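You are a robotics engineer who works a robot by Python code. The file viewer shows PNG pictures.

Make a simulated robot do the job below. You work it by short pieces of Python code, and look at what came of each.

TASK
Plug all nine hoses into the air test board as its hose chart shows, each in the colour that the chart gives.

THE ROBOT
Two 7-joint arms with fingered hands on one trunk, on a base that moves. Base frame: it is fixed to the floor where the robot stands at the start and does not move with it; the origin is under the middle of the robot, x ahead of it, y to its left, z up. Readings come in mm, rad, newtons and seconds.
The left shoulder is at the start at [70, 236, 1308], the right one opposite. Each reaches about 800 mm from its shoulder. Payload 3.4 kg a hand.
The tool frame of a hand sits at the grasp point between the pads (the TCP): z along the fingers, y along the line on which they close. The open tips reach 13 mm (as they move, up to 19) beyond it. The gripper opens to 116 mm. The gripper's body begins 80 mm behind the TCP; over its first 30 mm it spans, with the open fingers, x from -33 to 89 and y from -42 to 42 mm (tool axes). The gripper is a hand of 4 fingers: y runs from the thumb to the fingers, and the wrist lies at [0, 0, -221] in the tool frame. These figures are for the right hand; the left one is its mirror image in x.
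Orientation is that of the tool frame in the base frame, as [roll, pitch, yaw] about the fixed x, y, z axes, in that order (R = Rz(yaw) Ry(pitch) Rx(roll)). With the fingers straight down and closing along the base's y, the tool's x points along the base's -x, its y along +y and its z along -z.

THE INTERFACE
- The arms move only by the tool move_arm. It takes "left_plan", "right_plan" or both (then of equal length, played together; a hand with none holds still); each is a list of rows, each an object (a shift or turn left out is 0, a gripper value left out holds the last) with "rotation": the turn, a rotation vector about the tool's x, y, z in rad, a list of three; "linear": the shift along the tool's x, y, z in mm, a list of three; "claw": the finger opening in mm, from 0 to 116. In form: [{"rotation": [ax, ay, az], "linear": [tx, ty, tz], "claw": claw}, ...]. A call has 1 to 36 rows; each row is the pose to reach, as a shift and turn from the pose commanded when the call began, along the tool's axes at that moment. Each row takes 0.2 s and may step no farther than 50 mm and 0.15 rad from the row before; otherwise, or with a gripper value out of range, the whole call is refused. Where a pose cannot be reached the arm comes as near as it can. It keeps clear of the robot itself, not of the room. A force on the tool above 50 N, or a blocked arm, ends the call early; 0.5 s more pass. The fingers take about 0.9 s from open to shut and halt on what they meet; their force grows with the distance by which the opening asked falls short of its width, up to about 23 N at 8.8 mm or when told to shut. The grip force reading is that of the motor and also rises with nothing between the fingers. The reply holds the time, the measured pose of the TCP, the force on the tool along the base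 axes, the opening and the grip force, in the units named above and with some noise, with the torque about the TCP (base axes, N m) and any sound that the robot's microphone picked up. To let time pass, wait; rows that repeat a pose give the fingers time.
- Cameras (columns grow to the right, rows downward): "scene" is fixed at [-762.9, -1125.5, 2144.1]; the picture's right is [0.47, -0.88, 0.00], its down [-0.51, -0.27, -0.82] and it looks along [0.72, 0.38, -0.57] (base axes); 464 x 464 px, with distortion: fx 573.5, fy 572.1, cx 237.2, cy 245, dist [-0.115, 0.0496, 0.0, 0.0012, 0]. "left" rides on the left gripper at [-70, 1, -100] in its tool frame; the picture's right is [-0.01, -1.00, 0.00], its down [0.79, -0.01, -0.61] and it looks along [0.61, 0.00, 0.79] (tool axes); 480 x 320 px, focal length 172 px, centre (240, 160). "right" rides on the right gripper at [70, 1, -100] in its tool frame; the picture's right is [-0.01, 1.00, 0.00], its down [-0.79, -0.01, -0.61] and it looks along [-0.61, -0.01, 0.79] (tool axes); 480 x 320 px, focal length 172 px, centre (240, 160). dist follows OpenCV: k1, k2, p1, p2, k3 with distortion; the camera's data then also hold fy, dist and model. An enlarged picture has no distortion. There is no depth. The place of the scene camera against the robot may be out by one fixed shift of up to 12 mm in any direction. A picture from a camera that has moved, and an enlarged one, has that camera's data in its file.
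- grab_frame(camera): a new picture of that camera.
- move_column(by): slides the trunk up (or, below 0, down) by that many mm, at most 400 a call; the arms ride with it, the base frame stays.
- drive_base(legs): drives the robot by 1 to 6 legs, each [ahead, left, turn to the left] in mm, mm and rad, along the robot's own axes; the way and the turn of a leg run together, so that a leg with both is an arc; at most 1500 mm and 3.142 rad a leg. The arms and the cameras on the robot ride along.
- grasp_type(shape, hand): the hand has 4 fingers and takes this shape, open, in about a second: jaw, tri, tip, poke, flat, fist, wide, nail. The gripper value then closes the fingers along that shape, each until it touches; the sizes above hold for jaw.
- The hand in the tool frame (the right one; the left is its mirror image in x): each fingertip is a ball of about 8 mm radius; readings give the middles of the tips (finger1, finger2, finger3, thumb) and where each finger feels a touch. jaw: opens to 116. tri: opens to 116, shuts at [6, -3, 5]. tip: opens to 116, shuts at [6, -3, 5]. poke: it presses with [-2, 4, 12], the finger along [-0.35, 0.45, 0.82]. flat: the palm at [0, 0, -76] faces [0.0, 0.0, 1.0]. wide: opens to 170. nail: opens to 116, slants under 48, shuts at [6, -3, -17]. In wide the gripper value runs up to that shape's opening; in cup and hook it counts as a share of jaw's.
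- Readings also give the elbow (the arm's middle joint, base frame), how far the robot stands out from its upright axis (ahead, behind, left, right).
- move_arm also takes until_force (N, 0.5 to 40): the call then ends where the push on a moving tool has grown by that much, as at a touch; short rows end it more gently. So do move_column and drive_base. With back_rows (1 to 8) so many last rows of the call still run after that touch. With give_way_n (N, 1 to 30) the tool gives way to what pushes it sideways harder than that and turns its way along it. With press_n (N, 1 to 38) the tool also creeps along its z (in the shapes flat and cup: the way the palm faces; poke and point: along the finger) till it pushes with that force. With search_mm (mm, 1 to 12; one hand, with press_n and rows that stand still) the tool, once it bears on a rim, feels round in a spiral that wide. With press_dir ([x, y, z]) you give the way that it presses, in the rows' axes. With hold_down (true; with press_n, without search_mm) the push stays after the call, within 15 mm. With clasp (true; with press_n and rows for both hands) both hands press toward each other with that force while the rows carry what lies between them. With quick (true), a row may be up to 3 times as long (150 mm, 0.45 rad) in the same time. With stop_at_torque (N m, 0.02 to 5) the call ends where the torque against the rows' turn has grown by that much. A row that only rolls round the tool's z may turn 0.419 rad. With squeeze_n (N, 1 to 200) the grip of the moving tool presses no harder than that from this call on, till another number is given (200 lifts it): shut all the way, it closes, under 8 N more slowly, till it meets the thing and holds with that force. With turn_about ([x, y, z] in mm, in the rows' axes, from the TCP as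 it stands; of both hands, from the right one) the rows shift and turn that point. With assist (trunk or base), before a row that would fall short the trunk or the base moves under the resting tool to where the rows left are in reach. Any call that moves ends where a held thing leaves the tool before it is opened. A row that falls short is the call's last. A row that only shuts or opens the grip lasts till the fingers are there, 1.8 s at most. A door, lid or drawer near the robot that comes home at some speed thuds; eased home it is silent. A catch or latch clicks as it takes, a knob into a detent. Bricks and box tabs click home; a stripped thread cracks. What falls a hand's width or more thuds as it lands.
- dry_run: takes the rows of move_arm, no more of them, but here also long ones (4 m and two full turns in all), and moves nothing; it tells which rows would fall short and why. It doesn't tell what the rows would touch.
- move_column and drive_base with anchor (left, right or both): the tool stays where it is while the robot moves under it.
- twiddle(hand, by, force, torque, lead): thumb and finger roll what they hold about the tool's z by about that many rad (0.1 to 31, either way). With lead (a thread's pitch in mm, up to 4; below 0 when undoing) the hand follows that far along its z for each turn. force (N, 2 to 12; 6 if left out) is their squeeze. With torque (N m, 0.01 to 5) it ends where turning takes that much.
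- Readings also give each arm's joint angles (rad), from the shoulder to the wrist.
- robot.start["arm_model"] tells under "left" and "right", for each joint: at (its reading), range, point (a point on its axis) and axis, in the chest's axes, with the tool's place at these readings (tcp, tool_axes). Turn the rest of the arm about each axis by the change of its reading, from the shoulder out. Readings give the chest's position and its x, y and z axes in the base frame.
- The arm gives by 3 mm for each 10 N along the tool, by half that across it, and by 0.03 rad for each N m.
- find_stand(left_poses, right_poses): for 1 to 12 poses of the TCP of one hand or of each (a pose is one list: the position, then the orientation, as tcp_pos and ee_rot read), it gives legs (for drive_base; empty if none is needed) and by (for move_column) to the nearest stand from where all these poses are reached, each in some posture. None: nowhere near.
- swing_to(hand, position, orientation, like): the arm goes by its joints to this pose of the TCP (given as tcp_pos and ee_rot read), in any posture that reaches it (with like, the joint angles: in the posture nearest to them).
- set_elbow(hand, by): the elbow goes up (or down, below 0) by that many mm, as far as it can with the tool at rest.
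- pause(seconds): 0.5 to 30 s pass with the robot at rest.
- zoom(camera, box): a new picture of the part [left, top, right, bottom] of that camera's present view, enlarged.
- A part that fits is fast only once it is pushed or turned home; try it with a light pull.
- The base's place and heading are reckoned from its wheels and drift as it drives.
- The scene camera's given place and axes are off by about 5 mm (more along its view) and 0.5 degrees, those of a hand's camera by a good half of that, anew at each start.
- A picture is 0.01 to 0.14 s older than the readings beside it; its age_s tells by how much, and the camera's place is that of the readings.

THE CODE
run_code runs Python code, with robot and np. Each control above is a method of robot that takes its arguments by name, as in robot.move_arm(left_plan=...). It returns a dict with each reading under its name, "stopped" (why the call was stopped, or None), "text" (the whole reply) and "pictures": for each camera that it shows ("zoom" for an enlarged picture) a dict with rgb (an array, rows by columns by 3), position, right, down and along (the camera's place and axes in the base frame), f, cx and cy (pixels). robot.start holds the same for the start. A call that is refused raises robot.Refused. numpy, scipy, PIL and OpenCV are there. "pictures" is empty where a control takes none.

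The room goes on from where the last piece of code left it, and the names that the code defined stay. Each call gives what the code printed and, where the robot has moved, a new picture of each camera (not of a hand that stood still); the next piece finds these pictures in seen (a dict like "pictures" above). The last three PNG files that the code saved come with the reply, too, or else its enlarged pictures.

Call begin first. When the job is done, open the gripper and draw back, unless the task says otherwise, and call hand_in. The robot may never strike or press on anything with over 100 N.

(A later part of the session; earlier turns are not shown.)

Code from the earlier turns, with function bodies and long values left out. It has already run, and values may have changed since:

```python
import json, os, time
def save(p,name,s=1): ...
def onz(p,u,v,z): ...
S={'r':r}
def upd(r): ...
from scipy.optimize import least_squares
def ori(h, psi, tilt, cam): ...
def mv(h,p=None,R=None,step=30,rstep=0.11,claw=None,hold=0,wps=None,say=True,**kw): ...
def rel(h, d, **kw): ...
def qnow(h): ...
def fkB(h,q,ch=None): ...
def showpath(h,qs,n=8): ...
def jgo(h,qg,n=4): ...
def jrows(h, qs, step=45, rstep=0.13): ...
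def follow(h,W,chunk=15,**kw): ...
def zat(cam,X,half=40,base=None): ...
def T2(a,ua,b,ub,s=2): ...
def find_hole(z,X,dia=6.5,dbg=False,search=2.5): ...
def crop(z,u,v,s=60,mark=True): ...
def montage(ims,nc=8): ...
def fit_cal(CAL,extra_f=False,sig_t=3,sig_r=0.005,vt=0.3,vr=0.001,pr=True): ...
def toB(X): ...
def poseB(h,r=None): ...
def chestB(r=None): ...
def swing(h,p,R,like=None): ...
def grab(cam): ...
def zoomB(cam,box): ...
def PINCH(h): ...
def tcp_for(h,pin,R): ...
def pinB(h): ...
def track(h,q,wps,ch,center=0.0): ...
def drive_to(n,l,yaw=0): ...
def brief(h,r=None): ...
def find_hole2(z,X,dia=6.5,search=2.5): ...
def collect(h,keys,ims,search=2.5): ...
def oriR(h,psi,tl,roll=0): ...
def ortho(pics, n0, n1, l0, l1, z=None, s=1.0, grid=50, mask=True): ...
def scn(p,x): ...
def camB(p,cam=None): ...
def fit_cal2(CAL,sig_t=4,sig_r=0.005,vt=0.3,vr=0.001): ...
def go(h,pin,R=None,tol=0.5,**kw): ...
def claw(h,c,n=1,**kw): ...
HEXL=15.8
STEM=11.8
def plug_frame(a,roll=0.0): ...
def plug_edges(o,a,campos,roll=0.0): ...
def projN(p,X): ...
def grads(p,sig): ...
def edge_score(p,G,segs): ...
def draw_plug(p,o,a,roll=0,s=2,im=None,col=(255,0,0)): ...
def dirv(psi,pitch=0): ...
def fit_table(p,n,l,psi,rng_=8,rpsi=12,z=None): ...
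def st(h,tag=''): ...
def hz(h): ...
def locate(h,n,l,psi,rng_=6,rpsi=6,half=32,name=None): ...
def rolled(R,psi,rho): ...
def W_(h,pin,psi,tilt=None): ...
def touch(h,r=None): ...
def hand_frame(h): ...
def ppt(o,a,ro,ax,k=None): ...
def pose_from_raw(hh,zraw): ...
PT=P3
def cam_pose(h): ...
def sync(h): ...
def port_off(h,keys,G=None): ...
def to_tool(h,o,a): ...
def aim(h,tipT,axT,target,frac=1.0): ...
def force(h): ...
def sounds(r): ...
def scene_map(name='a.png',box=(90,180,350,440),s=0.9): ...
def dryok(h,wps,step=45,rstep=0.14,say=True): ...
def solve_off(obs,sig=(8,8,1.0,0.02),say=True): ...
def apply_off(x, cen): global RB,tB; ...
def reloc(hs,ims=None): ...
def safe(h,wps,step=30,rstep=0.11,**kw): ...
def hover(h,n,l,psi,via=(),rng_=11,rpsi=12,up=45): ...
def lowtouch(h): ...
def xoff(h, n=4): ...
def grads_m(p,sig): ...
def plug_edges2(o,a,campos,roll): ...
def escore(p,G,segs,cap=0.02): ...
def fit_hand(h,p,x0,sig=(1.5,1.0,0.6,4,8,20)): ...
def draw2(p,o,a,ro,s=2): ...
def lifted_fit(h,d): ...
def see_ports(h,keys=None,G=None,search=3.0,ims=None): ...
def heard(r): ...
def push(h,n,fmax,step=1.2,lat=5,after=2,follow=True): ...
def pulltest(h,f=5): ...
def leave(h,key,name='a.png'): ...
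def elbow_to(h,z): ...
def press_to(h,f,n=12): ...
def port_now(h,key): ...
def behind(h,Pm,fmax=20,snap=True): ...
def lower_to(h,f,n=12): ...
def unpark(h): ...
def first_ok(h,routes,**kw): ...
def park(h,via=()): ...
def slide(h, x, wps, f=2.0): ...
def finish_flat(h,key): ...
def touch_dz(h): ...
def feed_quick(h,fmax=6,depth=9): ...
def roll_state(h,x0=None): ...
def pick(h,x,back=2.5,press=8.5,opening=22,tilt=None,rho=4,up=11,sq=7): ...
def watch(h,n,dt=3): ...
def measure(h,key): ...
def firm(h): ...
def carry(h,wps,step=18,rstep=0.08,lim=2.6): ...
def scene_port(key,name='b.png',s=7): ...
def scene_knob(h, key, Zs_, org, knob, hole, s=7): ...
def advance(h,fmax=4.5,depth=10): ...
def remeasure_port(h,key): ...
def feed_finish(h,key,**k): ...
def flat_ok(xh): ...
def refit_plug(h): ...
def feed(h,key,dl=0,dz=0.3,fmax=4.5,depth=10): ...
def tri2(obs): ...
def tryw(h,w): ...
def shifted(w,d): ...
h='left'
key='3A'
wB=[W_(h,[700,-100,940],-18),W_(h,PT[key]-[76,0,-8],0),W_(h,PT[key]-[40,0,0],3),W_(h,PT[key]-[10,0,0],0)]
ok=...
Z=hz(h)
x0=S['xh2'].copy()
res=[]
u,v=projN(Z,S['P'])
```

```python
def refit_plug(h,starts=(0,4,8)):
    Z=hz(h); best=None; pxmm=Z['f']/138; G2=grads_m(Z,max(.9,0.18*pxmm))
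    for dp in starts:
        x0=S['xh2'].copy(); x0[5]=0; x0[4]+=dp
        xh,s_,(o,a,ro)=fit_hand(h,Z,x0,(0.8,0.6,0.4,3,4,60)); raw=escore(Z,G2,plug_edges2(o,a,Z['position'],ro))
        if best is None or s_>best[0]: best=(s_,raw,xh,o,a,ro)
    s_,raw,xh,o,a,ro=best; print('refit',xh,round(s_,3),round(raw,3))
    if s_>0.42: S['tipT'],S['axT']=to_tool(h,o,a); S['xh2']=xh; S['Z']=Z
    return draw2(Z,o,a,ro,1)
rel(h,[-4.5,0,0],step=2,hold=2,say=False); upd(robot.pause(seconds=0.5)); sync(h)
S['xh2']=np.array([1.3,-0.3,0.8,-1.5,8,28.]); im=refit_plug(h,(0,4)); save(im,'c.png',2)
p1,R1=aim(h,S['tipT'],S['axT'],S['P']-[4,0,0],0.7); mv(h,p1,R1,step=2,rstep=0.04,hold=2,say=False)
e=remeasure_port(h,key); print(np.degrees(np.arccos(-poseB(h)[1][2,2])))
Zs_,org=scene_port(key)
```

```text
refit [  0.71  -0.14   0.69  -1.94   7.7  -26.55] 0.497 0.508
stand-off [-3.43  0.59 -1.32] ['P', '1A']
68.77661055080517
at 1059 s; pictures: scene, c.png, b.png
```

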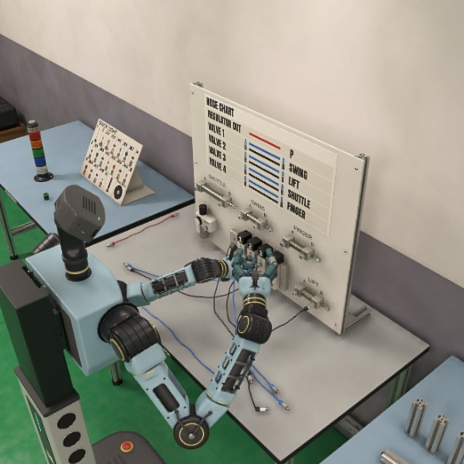

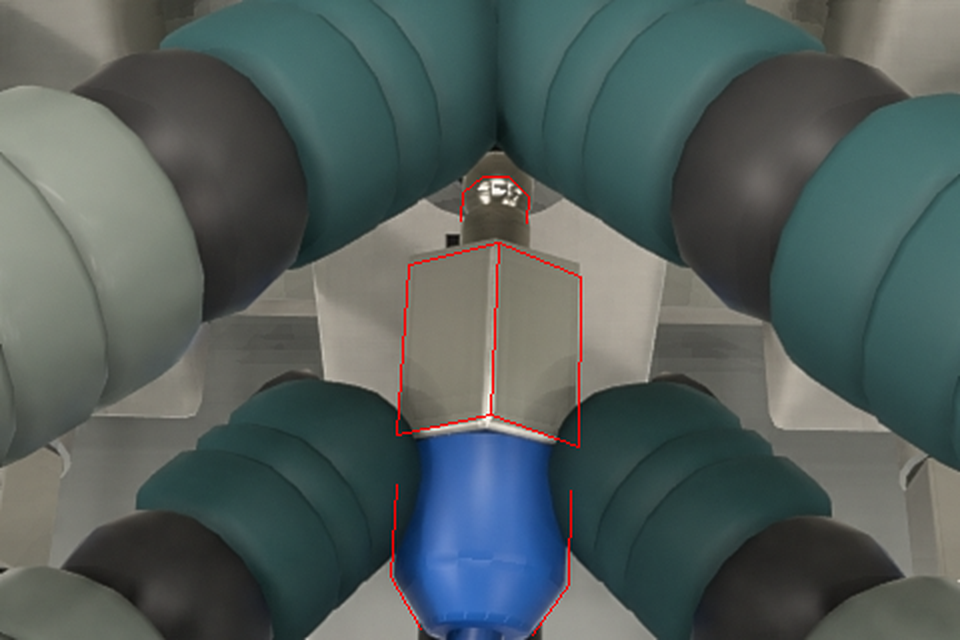

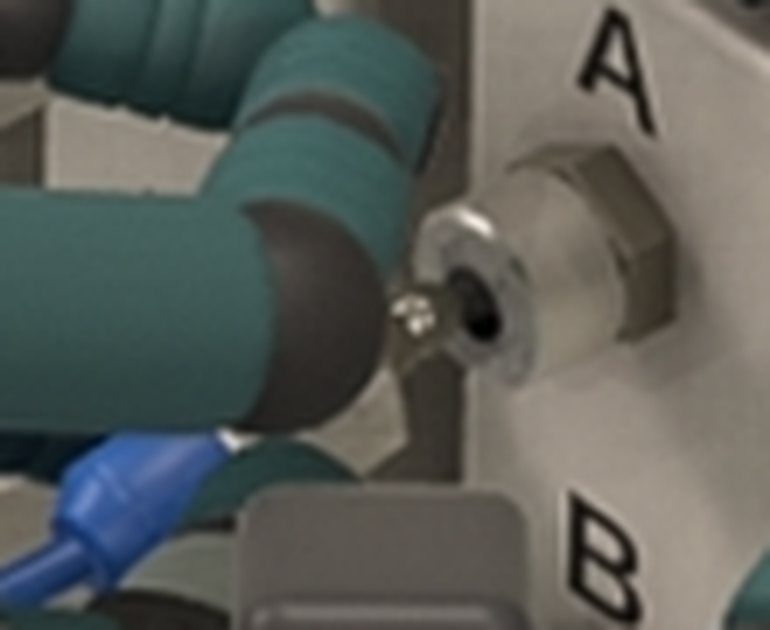

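```python
def knob_off(h,key,Z,kuv,Zs_,sk,sh,s=7):
    # knob middle relative to the hole: hand-camera pixel kuv, scene crop pixels sk (knob) and sh (hole)
    duv=(np.array(sk)-np.array(sh))/s
    f=lambda d: np.r_[(projN(Z,S['P']+d)-np.array(kuv))/2.0,(projN(Zs_,PT[key]+d)-projN(Zs_,PT[key])-duv)/0.7]
    r_=least_squares(f,np.zeros(3)); print('knob - hole',r_.x,'res',r_.fun); return r_.x
sync(h); Z=hz(h); save(Z['rgb'][50:150,190:310],'a.png',7); print(projN(Z,S['P']))
for d in np.eye(3): print((projN(Zs_,PT[key]+d)-projN(Zs_,PT[key]))*7, projN(Z,S['P']+d)-projN(Z,S['P']))
```

```text
[251.21  74.31]
[ 8.88 -4.55] [ 0.15 -4.49]
[-7.71 -5.51] [-5.73 -0.17]
[ 0.21 -9.35] [ 0.1  -3.62]
at 1059 s; pictures: a.png
```

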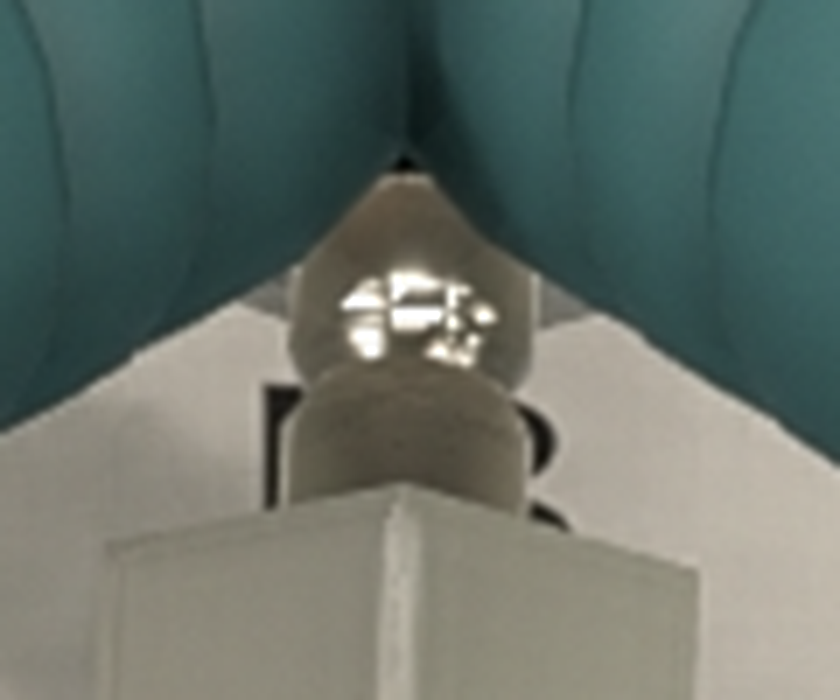

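```python
d=knob_off(h,key,Z,(248.9,92.6),Zs_,(425,318),(474,305))
c=np.array([0,-d[1],-d[2]+0.0]); print(c)
if np.linalg.norm(c)>0.5: rel(h,c,hold=2,say=False)
dd=advance(h); st(h)
```

```text
knob - hole [-5.07  0.3   1.12] res [-0.05  0.45  0.37 -0.42]
[ 0.   -0.3  -1.12]
after [ 4.49 -0.9  -2.35] F [-1.85  0.44 -0.32] [] True
 t 1064.1 pin [ 788.3 -142.3  908.2] F [-1.8  0.4 -0.3] gap 7.5 grip 7.4 tips [18.9, 10.6, 4.1] [19.1, -11.5, 4.3] left_touch: [-, [18.9, 8.7, 4.1], [18.2, -6.0, 4.6], -]
at 1064 s; pictures: scene, left, a.png
```

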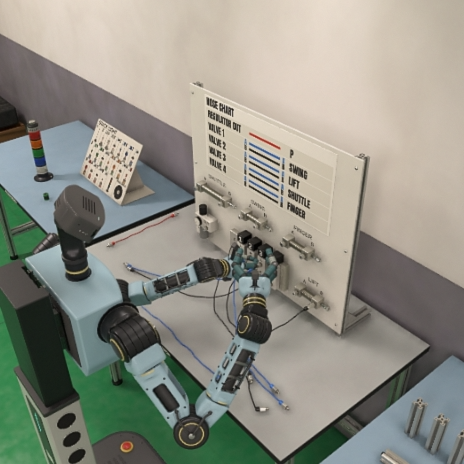

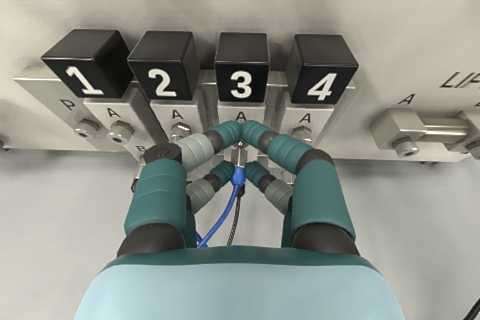

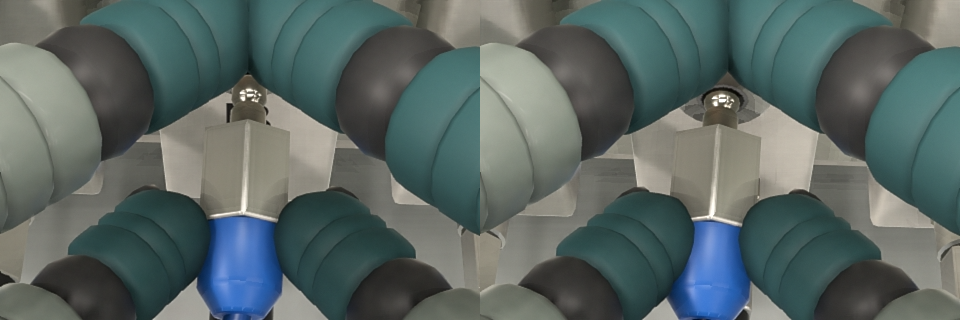

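```python
print(S['P'])
rel(h,[0.5,0.5,3.0],step=1,hold=2,say=False); st(h); im1=hz(h)['rgb']
r=rel(h,[6,0,0],step=0.8,until_force=4.5,say=False); upd(robot.pause(seconds=0.5)); sync(h); st(h)
save(np.hstack([im1,hz(h)['rgb']]),'a.png')
Zs_,org=scene_port(key)
```

```text
[ 812.16 -141.69  911.46]
 t 1065.4 pin [ 786.6 -141.3  911.8] F [-3.1  0.  -1.4] gap 7.5 grip 6.8 tips [18.9, 10.6, 4.1] [19.1, -11.5, 4.3] left_touch: [-, [19.0, 7.8, 3.6], [17.8, -5.2, 3.9], -] 
 t 1068.5 pin [ 792.8 -140.9  912.3] F [-3.9  0.3 -1.2] gap 7.6 grip 7.3 tips [19.1, 11.5, 3.9] [19.0, -10.0, 3.8] left_touch: [-, [19.3, 7.9, 4.1], [18.1, -6.2, 3.7], -]
at 1069 s; pictures: scene, left, a.png, b.png
```

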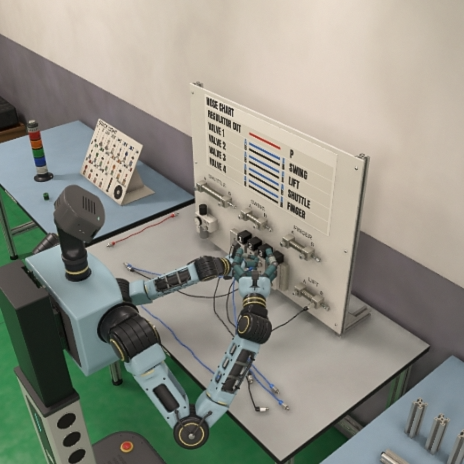

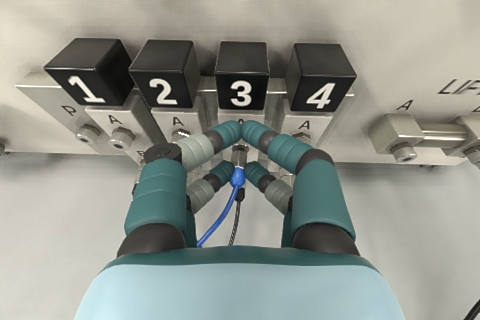

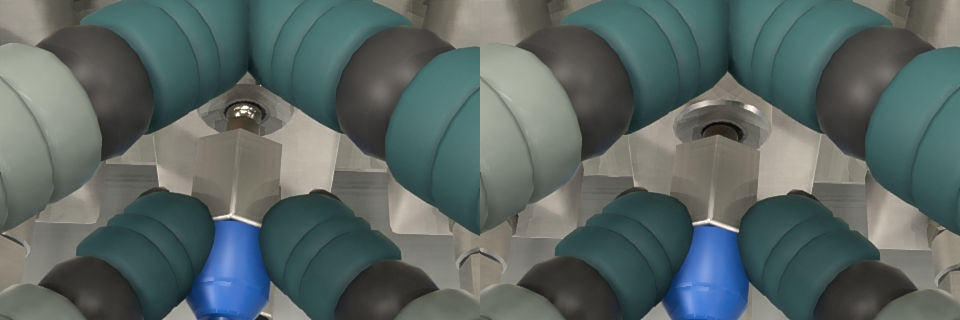

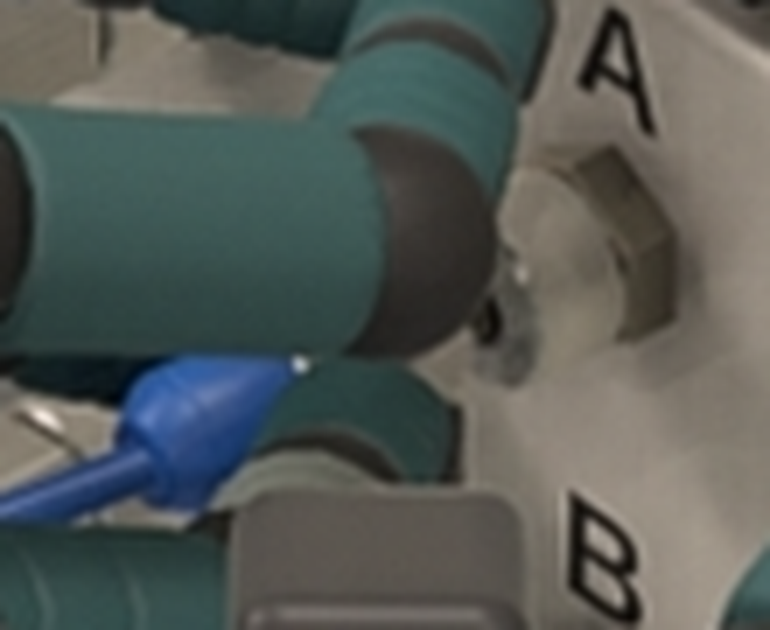

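```python
ok=finish_flat(h,key); print(ok)
```

```text
sq t 1073.7 pin [ 790.7 -142.   912.7] F [-2.8 -0.  -0.6] gap 7.4 grip 22.8 tips [18.3, 10.5, 4.1] [19.0, -10.0, 3.8] left_touch: [-, [18.7, 7.4, 4.1], [17.9, -6.3, 4.6], -] 
-5.1/-0.6/-0.2 | -5.4/-0.1/-0.8 | -7.6/0.2/-0.3 | -9.0/-0.3/-0.0 | -11.0/-0.4/0.0 | -13.3/-0.4/0.6 | -14.2/-0.5/0.4 | -10.5/-1.3/0.4 ['heard: snap'] | -11.0/-0.7/0.2 | -12.6/-1.0/0.5
 t 1080.8 pin [ 798.1 -142.2  914. ] F [-12.6  -1.    0.5] gap 7.4 grip 23.2 tips [18.3, 10.5, 4.1] [19.3, -9.8, 3.2] left_touch: [-, [18.5, 7.6, 4.1], [18.7, -6.0, 3.8], -] 
pull [np.float64(-11.4), np.float64(-5.9), np.float64(-0.3), np.float64(2.4), np.float64(4.3), np.float64(6.6)]
press [0.4, -4.2, -7.3, -11.4, -13.7]
DONE ['1B', '2A', '2B', '3A', '3B', '4A', '4B', 'LiB']
True
at 1093 s; pictures: scene, left, a.png
```

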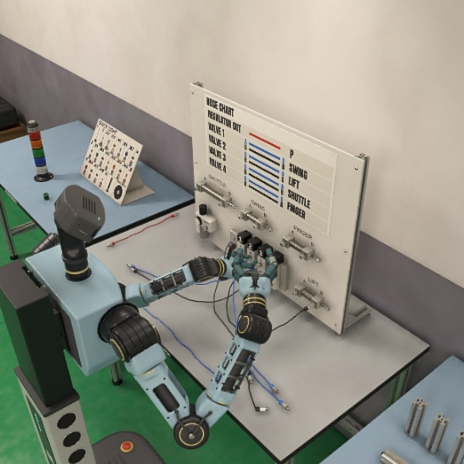

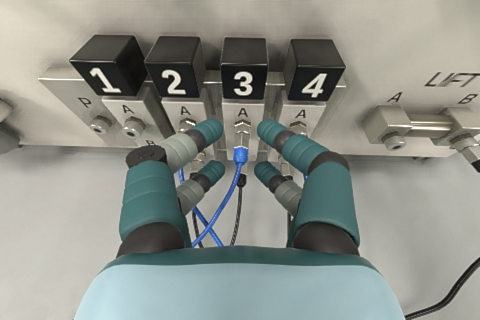

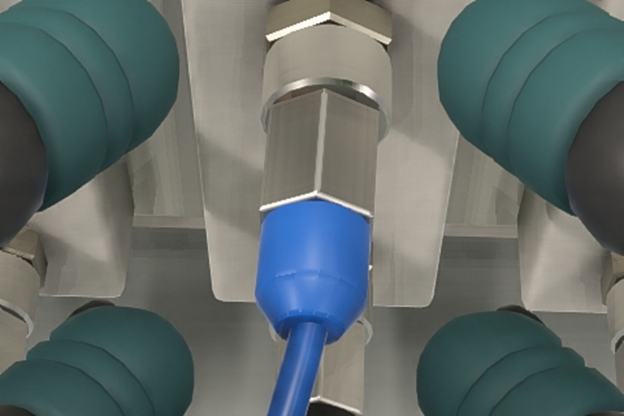

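```python
safe(h,[W_(h,[735,-135,960],-3),W_(h,[680,-60,1010],-20,70)],claw=60,hold=1)
drive_to(115,300)
ims=[]; x=reloc([h],ims); print(chestB()[0])
z=scene_map(s=1.0)
```

```text
left t 1095.0 stop None pin [ 680.6  -58.3 1011.4] z [ 0.88 -0.32 -0.34] F [-0.2  0.8 -0.1] gap 59.5 grip 0.1 q [ 0.34  0.28 -0.34  2.21  0.24 -1.18  1.8 ] el [296. 143. 905.]
chest [ 116.96  311.4  1143.4 ] yaw -0.16028939847419482 None
ports ['ShA'] off [-1.2   5.41 -0.25] yaw mrad 0.0 sd [2.37 2.32 0.93] 20.0 max px 0.0
[ 118.36  308.81 1144.1 ]
at 1098 s; pictures: scene, right, left, a.png
```

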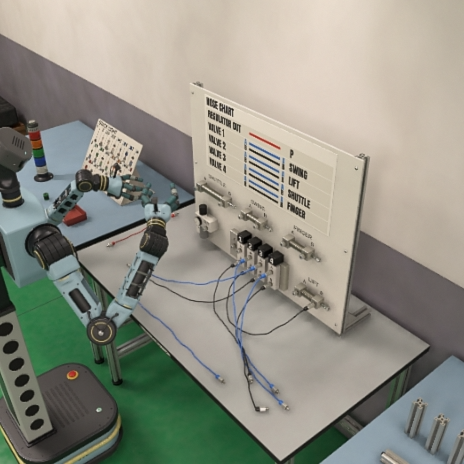

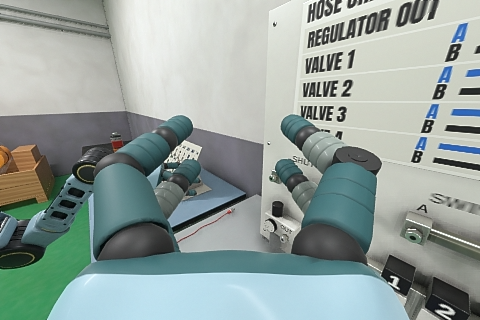

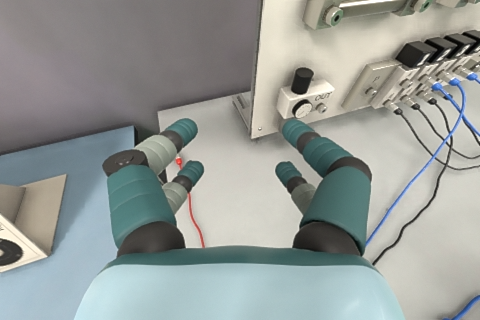

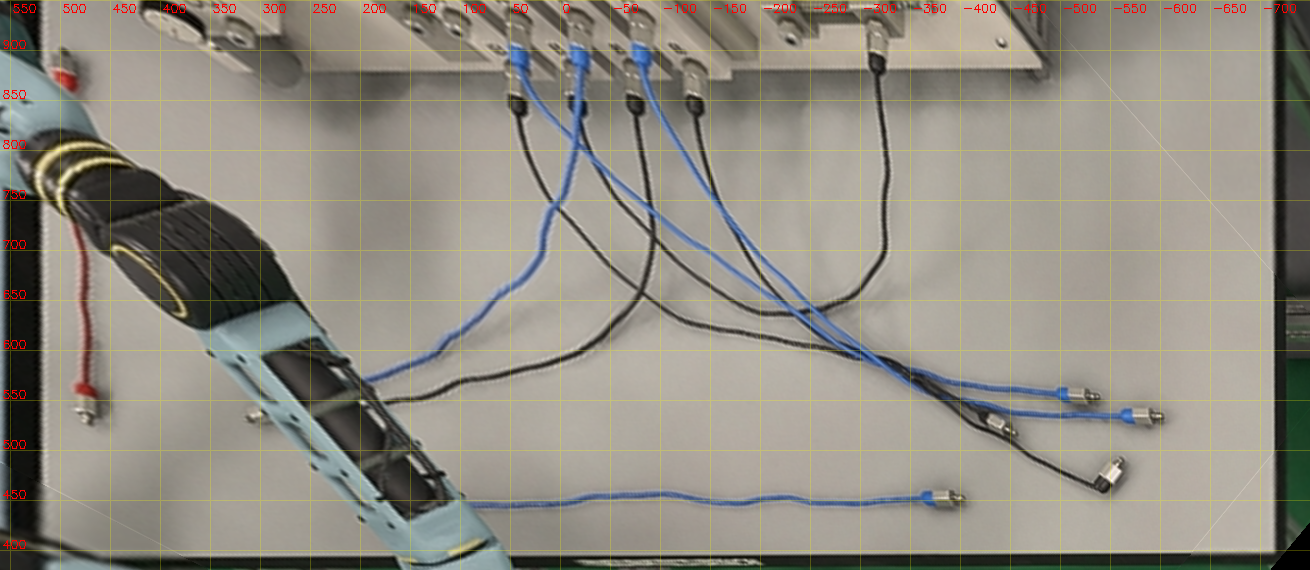

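```python
G=grab('left'); print(onz(G,180,159,786))
x=hover(h,881,496,5,via=[W_(h,[740,470,950],-3)],rng_=14,rpsi=15); print(toB(S['r']['left_elbow']))
```

```text
[883.9  492.55 786.  ]
left t 1101.2 stop None pin [864.3 495.2 829.5] z [ 0.97  0.08 -0.24] F [ 0.8 -0.2  1.1] gap 29.1 grip 0.1 q [ 0.52 -0.08 -0.11  1.08 -0.67 -0.36  2.26] el [347. 519. 921.]
plug [884.57 495.83   3.62] score 0.311
[347.02 519.37 920.7 ]
at 1102 s; pictures: scene, left, a.png
```

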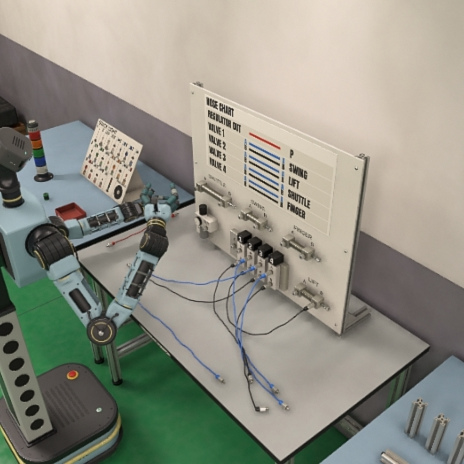

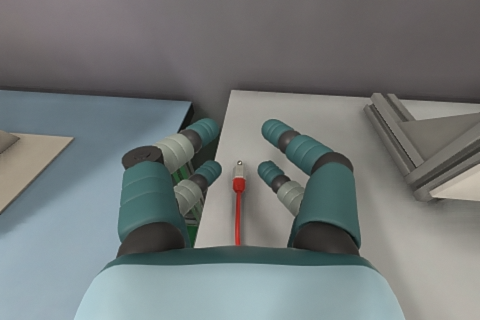

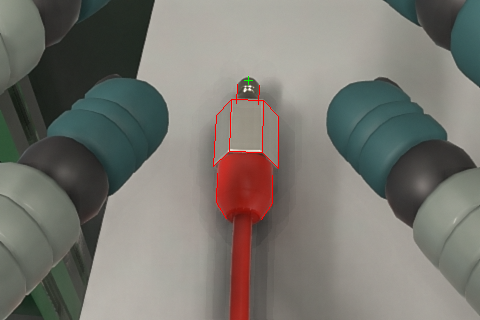

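```python
key='P'
xh=pick(h,x,rho=4,back=3.5); print(xh, flat_ok(xh))
if flat_ok(xh):
    os.replace('a.png','b.png')
    ok=carry(h,[W_(h,[865,455,820],0),W_(h,[800,410,860],-8),W_(h,[740,345,885],-10)]); print(ok)
```

```text
refit [883.61 496.14   3.31] 0.359
down t 1108.9 pin [877.9 496.8 787.2] F [0.6 1.5 7.8] gap 22.3 grip 0.0 tips [18.0, 19.0, 5.0] [18.8, -19.0, 4.0] left_touch: [-, -, [23.7, -20.2, 12.2], -] 
closed t 1110.1 pin [877.3 494.2 787.3] F [-0.3 -1.6  7.9] gap 9.7 grip 0.2 tips [19.1, 11.9, 4.3] [19.0, -14.9, 5.0] left_touch: [-, [20.6, 6.0, 4.1], [20.8, -12.1, 8.3], -] 
offset -0.7624999999999993
 t 1115.2 pin [877.8 495.4 794.2] F [ 0.   0.  -0.2] gap 8.0 grip 6.6 tips [19.3, 13.6, 5.2] [18.9, -12.8, 4.9] left_touch: [-, [20.1, 7.2, 5.5], [18.6, -7.4, 5.1], -] 
   in hand [  2.27   0.9    0.36  -0.66  -0.6  -17.13]
 t 1118.2 pin [877.8 495.4 794.3] F [ 0.  -0.1 -0.2] gap 8.0 grip 6.8 tips [19.3, 13.6, 5.2] [18.9, -12.8, 4.9] left_touch: [-, [20.1, 6.5, 4.0], [18.9, -6.7, 5.2], -] 
   in hand [  2.17   0.9    0.18  -0.61  -0.06 -14.8 ]
 t 1121.2 pin [877.8 495.4 794.3] F [ 0.1  0.1 -0.2] gap 8.0 grip 6.6 tips [19.3, 13.6, 5.2] [18.9, -12.8, 4.9] left_touch: [-, [20.0, 6.7, 4.9], [18.2, -6.8, 5.0], -] 
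   in hand [  2.03   0.99   0.53  -0.95  -0.41 -14.12]
[  2.03   0.99   0.53  -0.95  -0.41 -14.12] False
at 1121 s; pictures: scene, left, a.png
```

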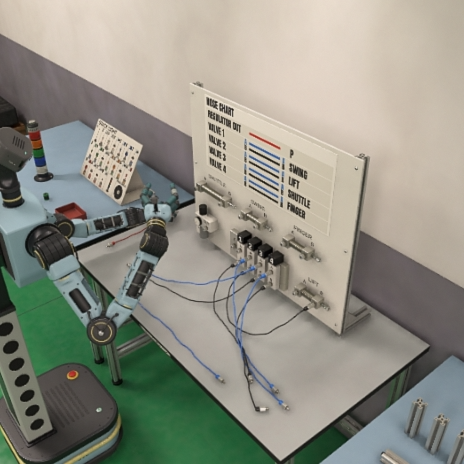

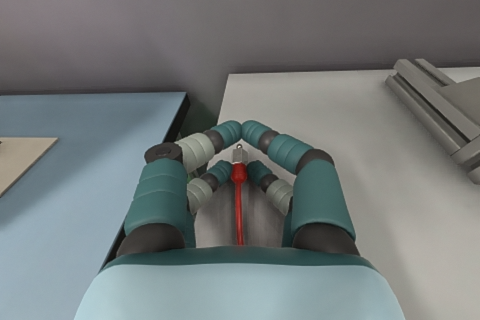

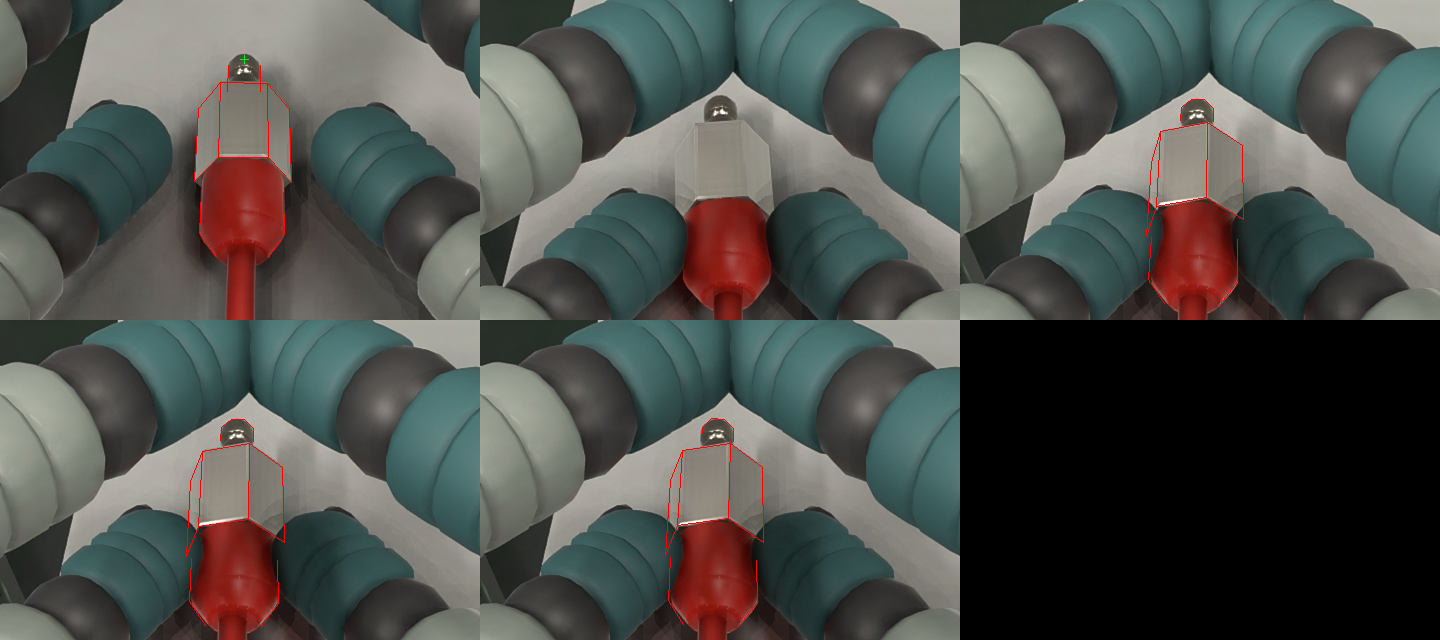

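```python
R=rolled(ori(h,0,76,'front'),0,14)
go(h,[865,450,800],R,step=12,rstep=0.05,hold=2,say=False); st(h)
xh=watch(h,2,1.5); print(xh,flat_ok(xh))
```

```text
t 1122.6 pin [863.9 451.9 799.8] F [-0.5 -0.6 -0.1] gap 8.0 grip 7.2 tips [19.3, 13.6, 5.2] [18.9, -12.8, 4.9] left_touch: [-, [19.7, 7.3, 5.6], [17.4, -6.9, 5.3], -] 
 t 1123.1 pin [865.5 450.7 799.8] F [-0.1 -0.1  0.1] gap 8.0 grip 7.3 tips [19.3, 13.6, 5.2] [18.9, -12.8, 4.9] left_touch: [-, [20.3, 7.0, 5.2], [18.1, -6.8, 5.0], -] 
   in hand [  1.87   0.59   0.54   0.11   0.3  -27.04]
[  1.87   0.59   0.54   0.11   0.3  -27.04] True
at 1123 s; pictures: scene, left, a.png
```

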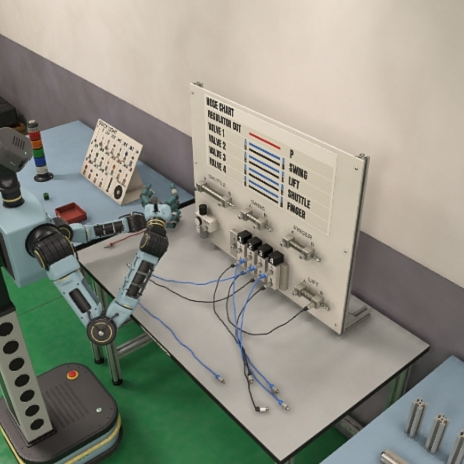

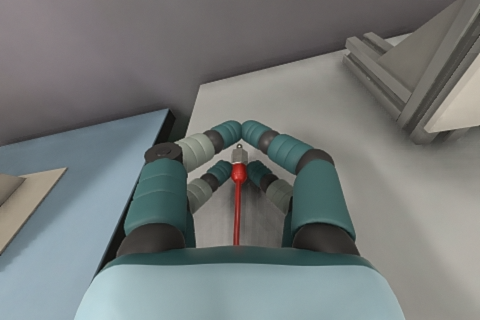

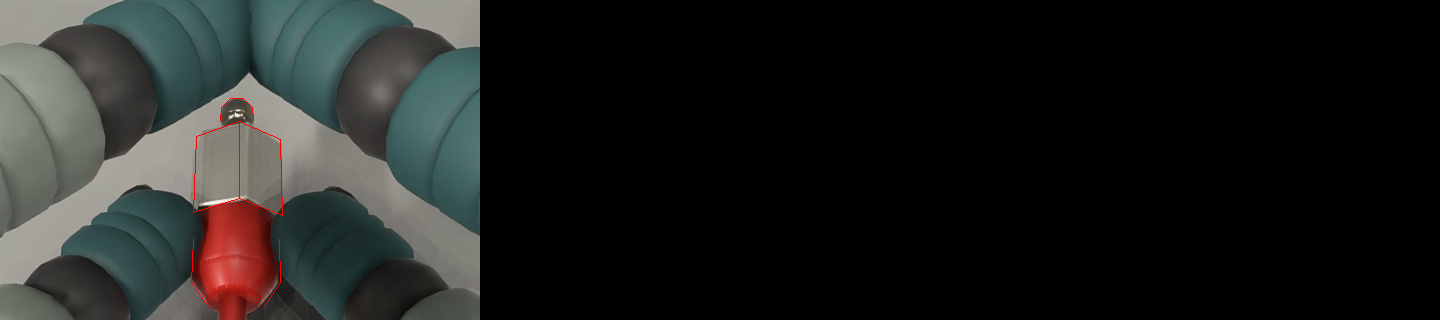

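```python
def WR(h,pin,psi,rho,tilt=76):
    R=rolled(ori(h,psi,tilt,'front'),psi,rho); return (tcp_for(h,pin,R),R)
c=chestB()[0]; d=[0,10-c[1],0]
wP=[W_(h,PT['P']-[76,0,0],0)]
print(dryok(h,[WR(h,[800,410,845],-8,10),WR(h,[735,355,870],-8,5)]+shifted(wP+[W_(h,PT['P']-[10,0,0],0)],d)))
ok=carry(h,[WR(h,[800,410,845],-8,10),WR(h,[735,355,870],-8,5)]); print(ok)
if ok:
    upd(robot.drive_base(legs=[[0,-150,0]])); st(h); print(touch_dz(h)); save(hz(h),'a.png')
```

```text
True
  at [799. 411. 845.] F [-0.5  0.1  0.4] dz 0.1999999999999993 [19.8, 8.9, 5.1] [17.8, -8.5, 4.8] [] 
  at [733. 355. 870.] F [-0.2  0.2 -0.3] dz 0.14999999999999858 [19.8, 7.3, 4.9] [17.9, -7.4, 4.9] [] 
True
 t 1128.7 pin [733.4 201.2 870.5] F [ 0.9  0.6 -0.1] gap 7.8 grip 6.7 tips [19.3, 13.6, 5.2] [18.9, -12.8, 4.9] left_touch: [-, [19.6, 6.8, 5.0], [17.5, -6.2, 4.5], -] 
0.4499999999999993
at 1129 s; pictures: scene, right, left, c.png, a.png
```

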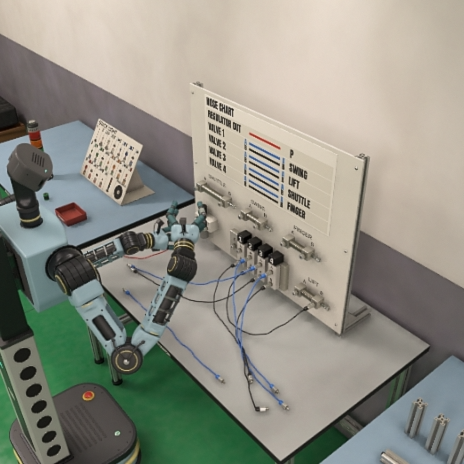

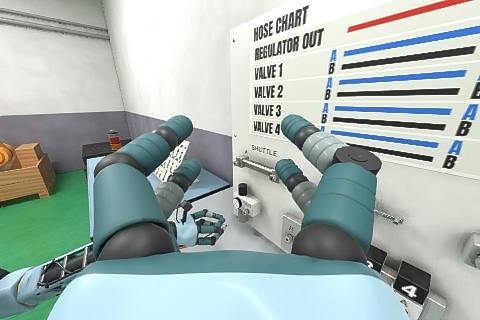

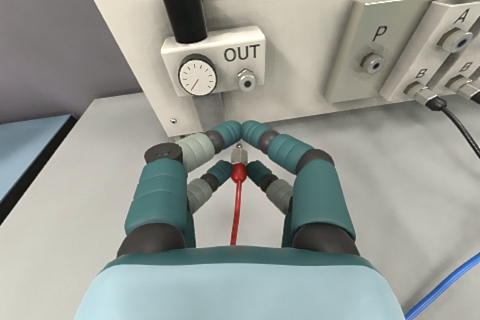

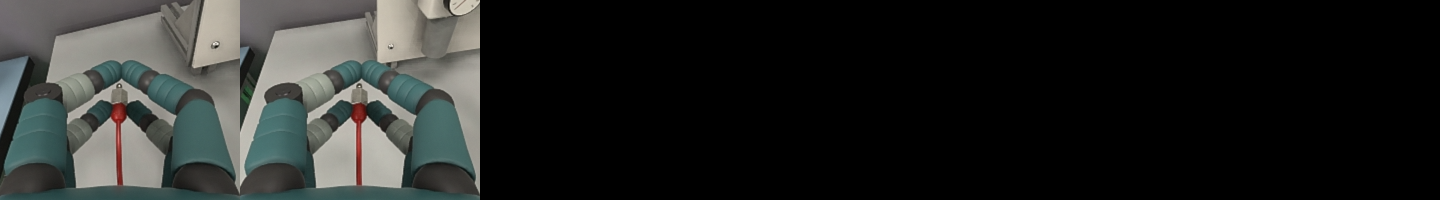

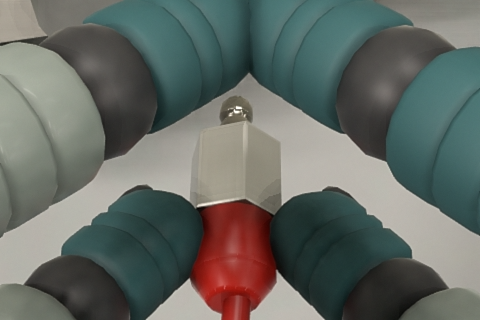

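```python
mv(h,*WR(h,[735,201,888],-6,8),hold=1,say=False)
upd(robot.drive_base(legs=[[0,-145,0]])); st(h); print(chestB()[0])
ok=carry(h,[WR(h,PT['P']-[80,0,-2],0,6)])
if ok: print(measure(h,key))
```

```text
t 1131.6 pin [734.2  56.9 887.4] F [-0.1 -1.6 -0.9] gap 7.8 grip 6.8 tips [19.3, 13.6, 5.2] [18.9, -12.8, 4.9] left_touch: [-, [19.8, 7.2, 4.7], [18.0, -7.5, 5.5], -] 
[ 117.69    7.94 1143.3 ]
  at [754.  30. 890.] F [ 0.6 -0.  -0.2] dz -0.20000000000000284 [20.3, 7.1, 5.2] [18.1, -7.0, 4.7] [] 
 t 1133.8 pin [754.3  30.  890.1] F [ 0.1 -0.4 -0.2] gap 7.8 grip 7.0 tips [19.3, 13.6, 5.2] [18.9, -12.8, 4.9] left_touch: [-, [19.4, 7.1, 4.3], [17.5, -6.6, 4.7], -] 
ports ['OUT', 'P', '1A'] off [ 1.46 -4.34 -0.61] yaw mrad -4.4 sd [0.2  0.11 0.15] 1.8 max px 0.3
in hand [ 1.82  1.01  1.07 -1.16  1.28 33.58] 0.599
tip-port [-51.73   3.17   2.73] axis [ 1.   -0.03  0.02]
0.5992468340044067
at 1134 s; pictures: scene, right, left, c.png, a.png
```

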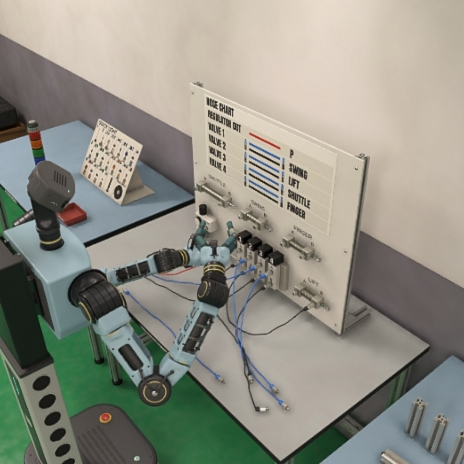

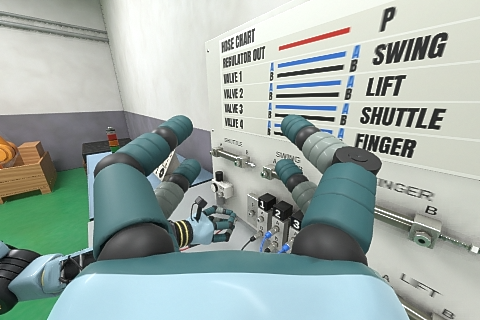

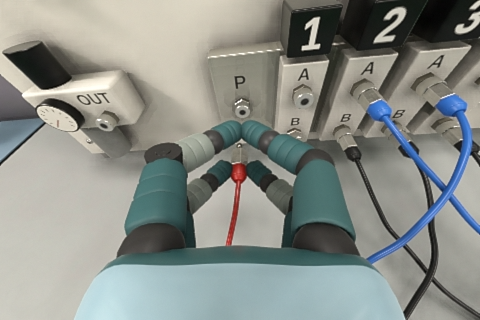

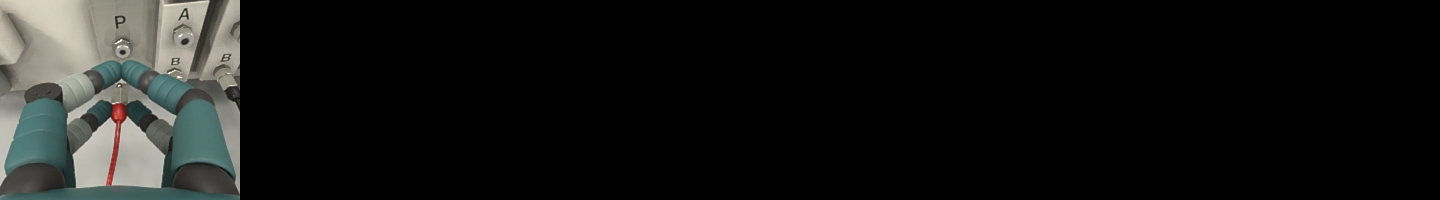

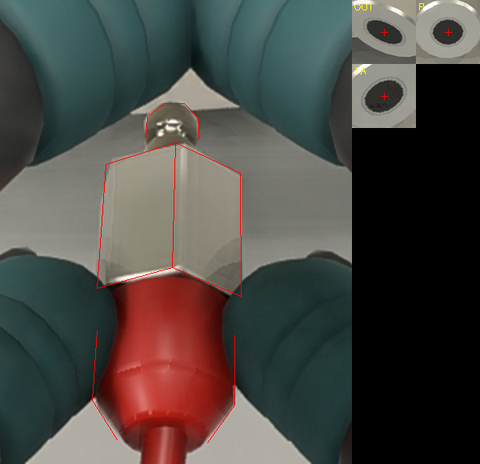

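```python
mv(h,*WR(h,S['P']-[70,0,0],0,2),step=10,rstep=0.05,hold=2,say=False); upd(robot.pause(seconds=0.5)); sync(h)
print(feed_finish(h,key))
```

```text
refit [  1.92   0.96   1.02  -0.55   1.61 -26.4 ] 0.549 0.552
stand-off [-3.33 -0.22 -0.78] ['1A']
after [ 4.42 -1.27  0.65] F [ 0.01 -0.07 -0.25] [] True
sq t 1147.8 pin [808.9  25.6 891.2] F [ 1.   0.  -0.2] gap 7.4 grip 23.5 tips [18.7, 12.5, 3.4] [18.9, -11.2, 3.6] left_touch: [-, [18.9, 6.6, 4.1], [17.4, -7.0, 4.0], -] 
-1.5/-0.3/-0.5 | -4.1/-0.6/0.2 | -5.8/0.5/0.3 | -7.5/-0.6/-0.0 | -8.6/-0.4/0.4 | -10.1/0.4/0.2 | -11.3/-0.2/1.0 | -12.9/0.2/0.7 | -10.5/0.1/0.7 ['heard: snap'] | -10.3/0.5/1.0 | -11.8/0.1/1.4
 t 1155.7 pin [817.8  26.4 889.9] F [-11.8   0.1   1.4] gap 7.5 grip 23.5 tips [18.7, 12.5, 3.4] [19.1, -10.9, 4.2] left_touch: [-, [18.3, 7.2, 3.5], [17.9, -7.1, 3.8], -] 
pull [np.float64(-8.4), np.float64(-2.7), np.float64(0.6), np.float64(4.3), np.float64(4.8), np.float64(6.5)]
press [2.5, -2.3, -7.2, -10.8, -12.6, -14.3]
DONE ['1B', '2A', '2B', '3A', '3B', '4A', '4B', 'LiB', 'P']
True
at 1169 s; pictures: scene, left, c.png, b.png, a.png
```

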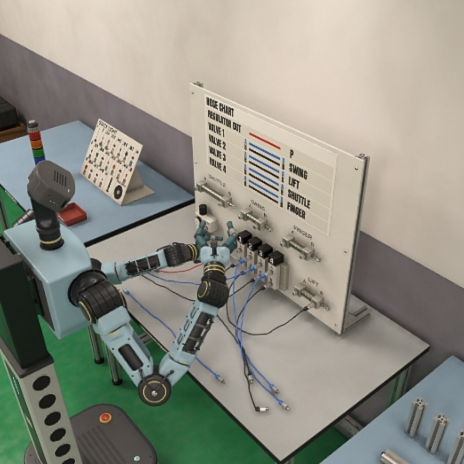

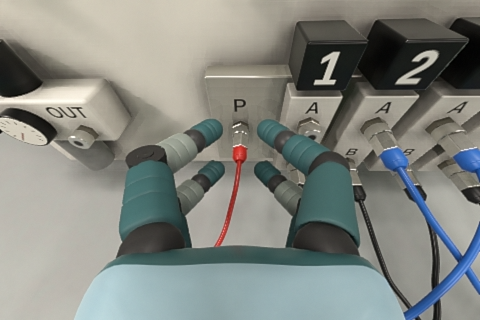

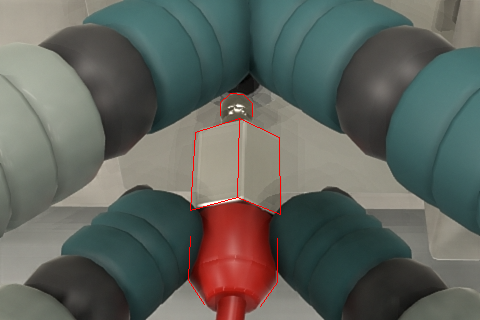

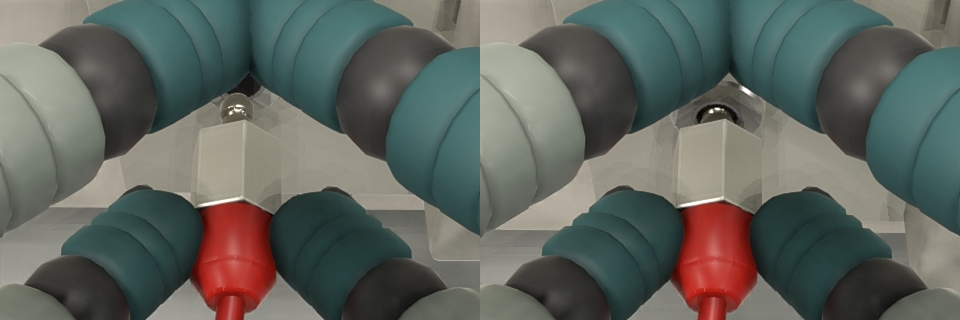

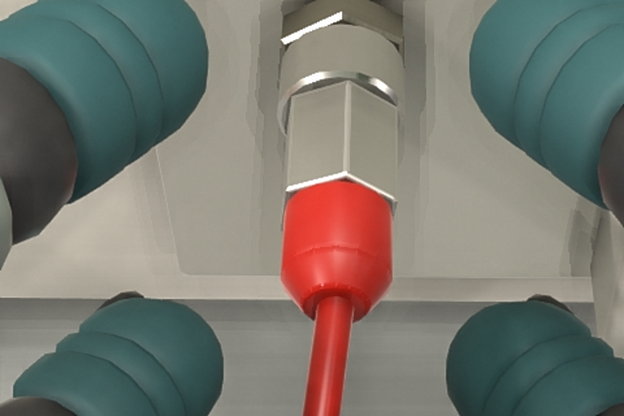

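```python
safe(h,[W_(h,[750,35,940],-3),W_(h,[660,150,1020],-10,60)],claw=116,hold=1)
upd(robot.pause(seconds=0.5)); G=grab(h); save(G,'b.png',2)
z=scene_map(s=1.0)
```

```text
left t 1171.6 stop None pin [ 660.8  149.7 1020.8] z [ 0.86 -0.15 -0.49] F [-0.2  0.6  0.4] gap 114.8 grip 0.0 q [ 0.4   0.13 -0.27  2.28  0.08 -1.58  1.78] el [317. 272. 903.]
at 1172 s; pictures: scene, left, b.png, a.png
```

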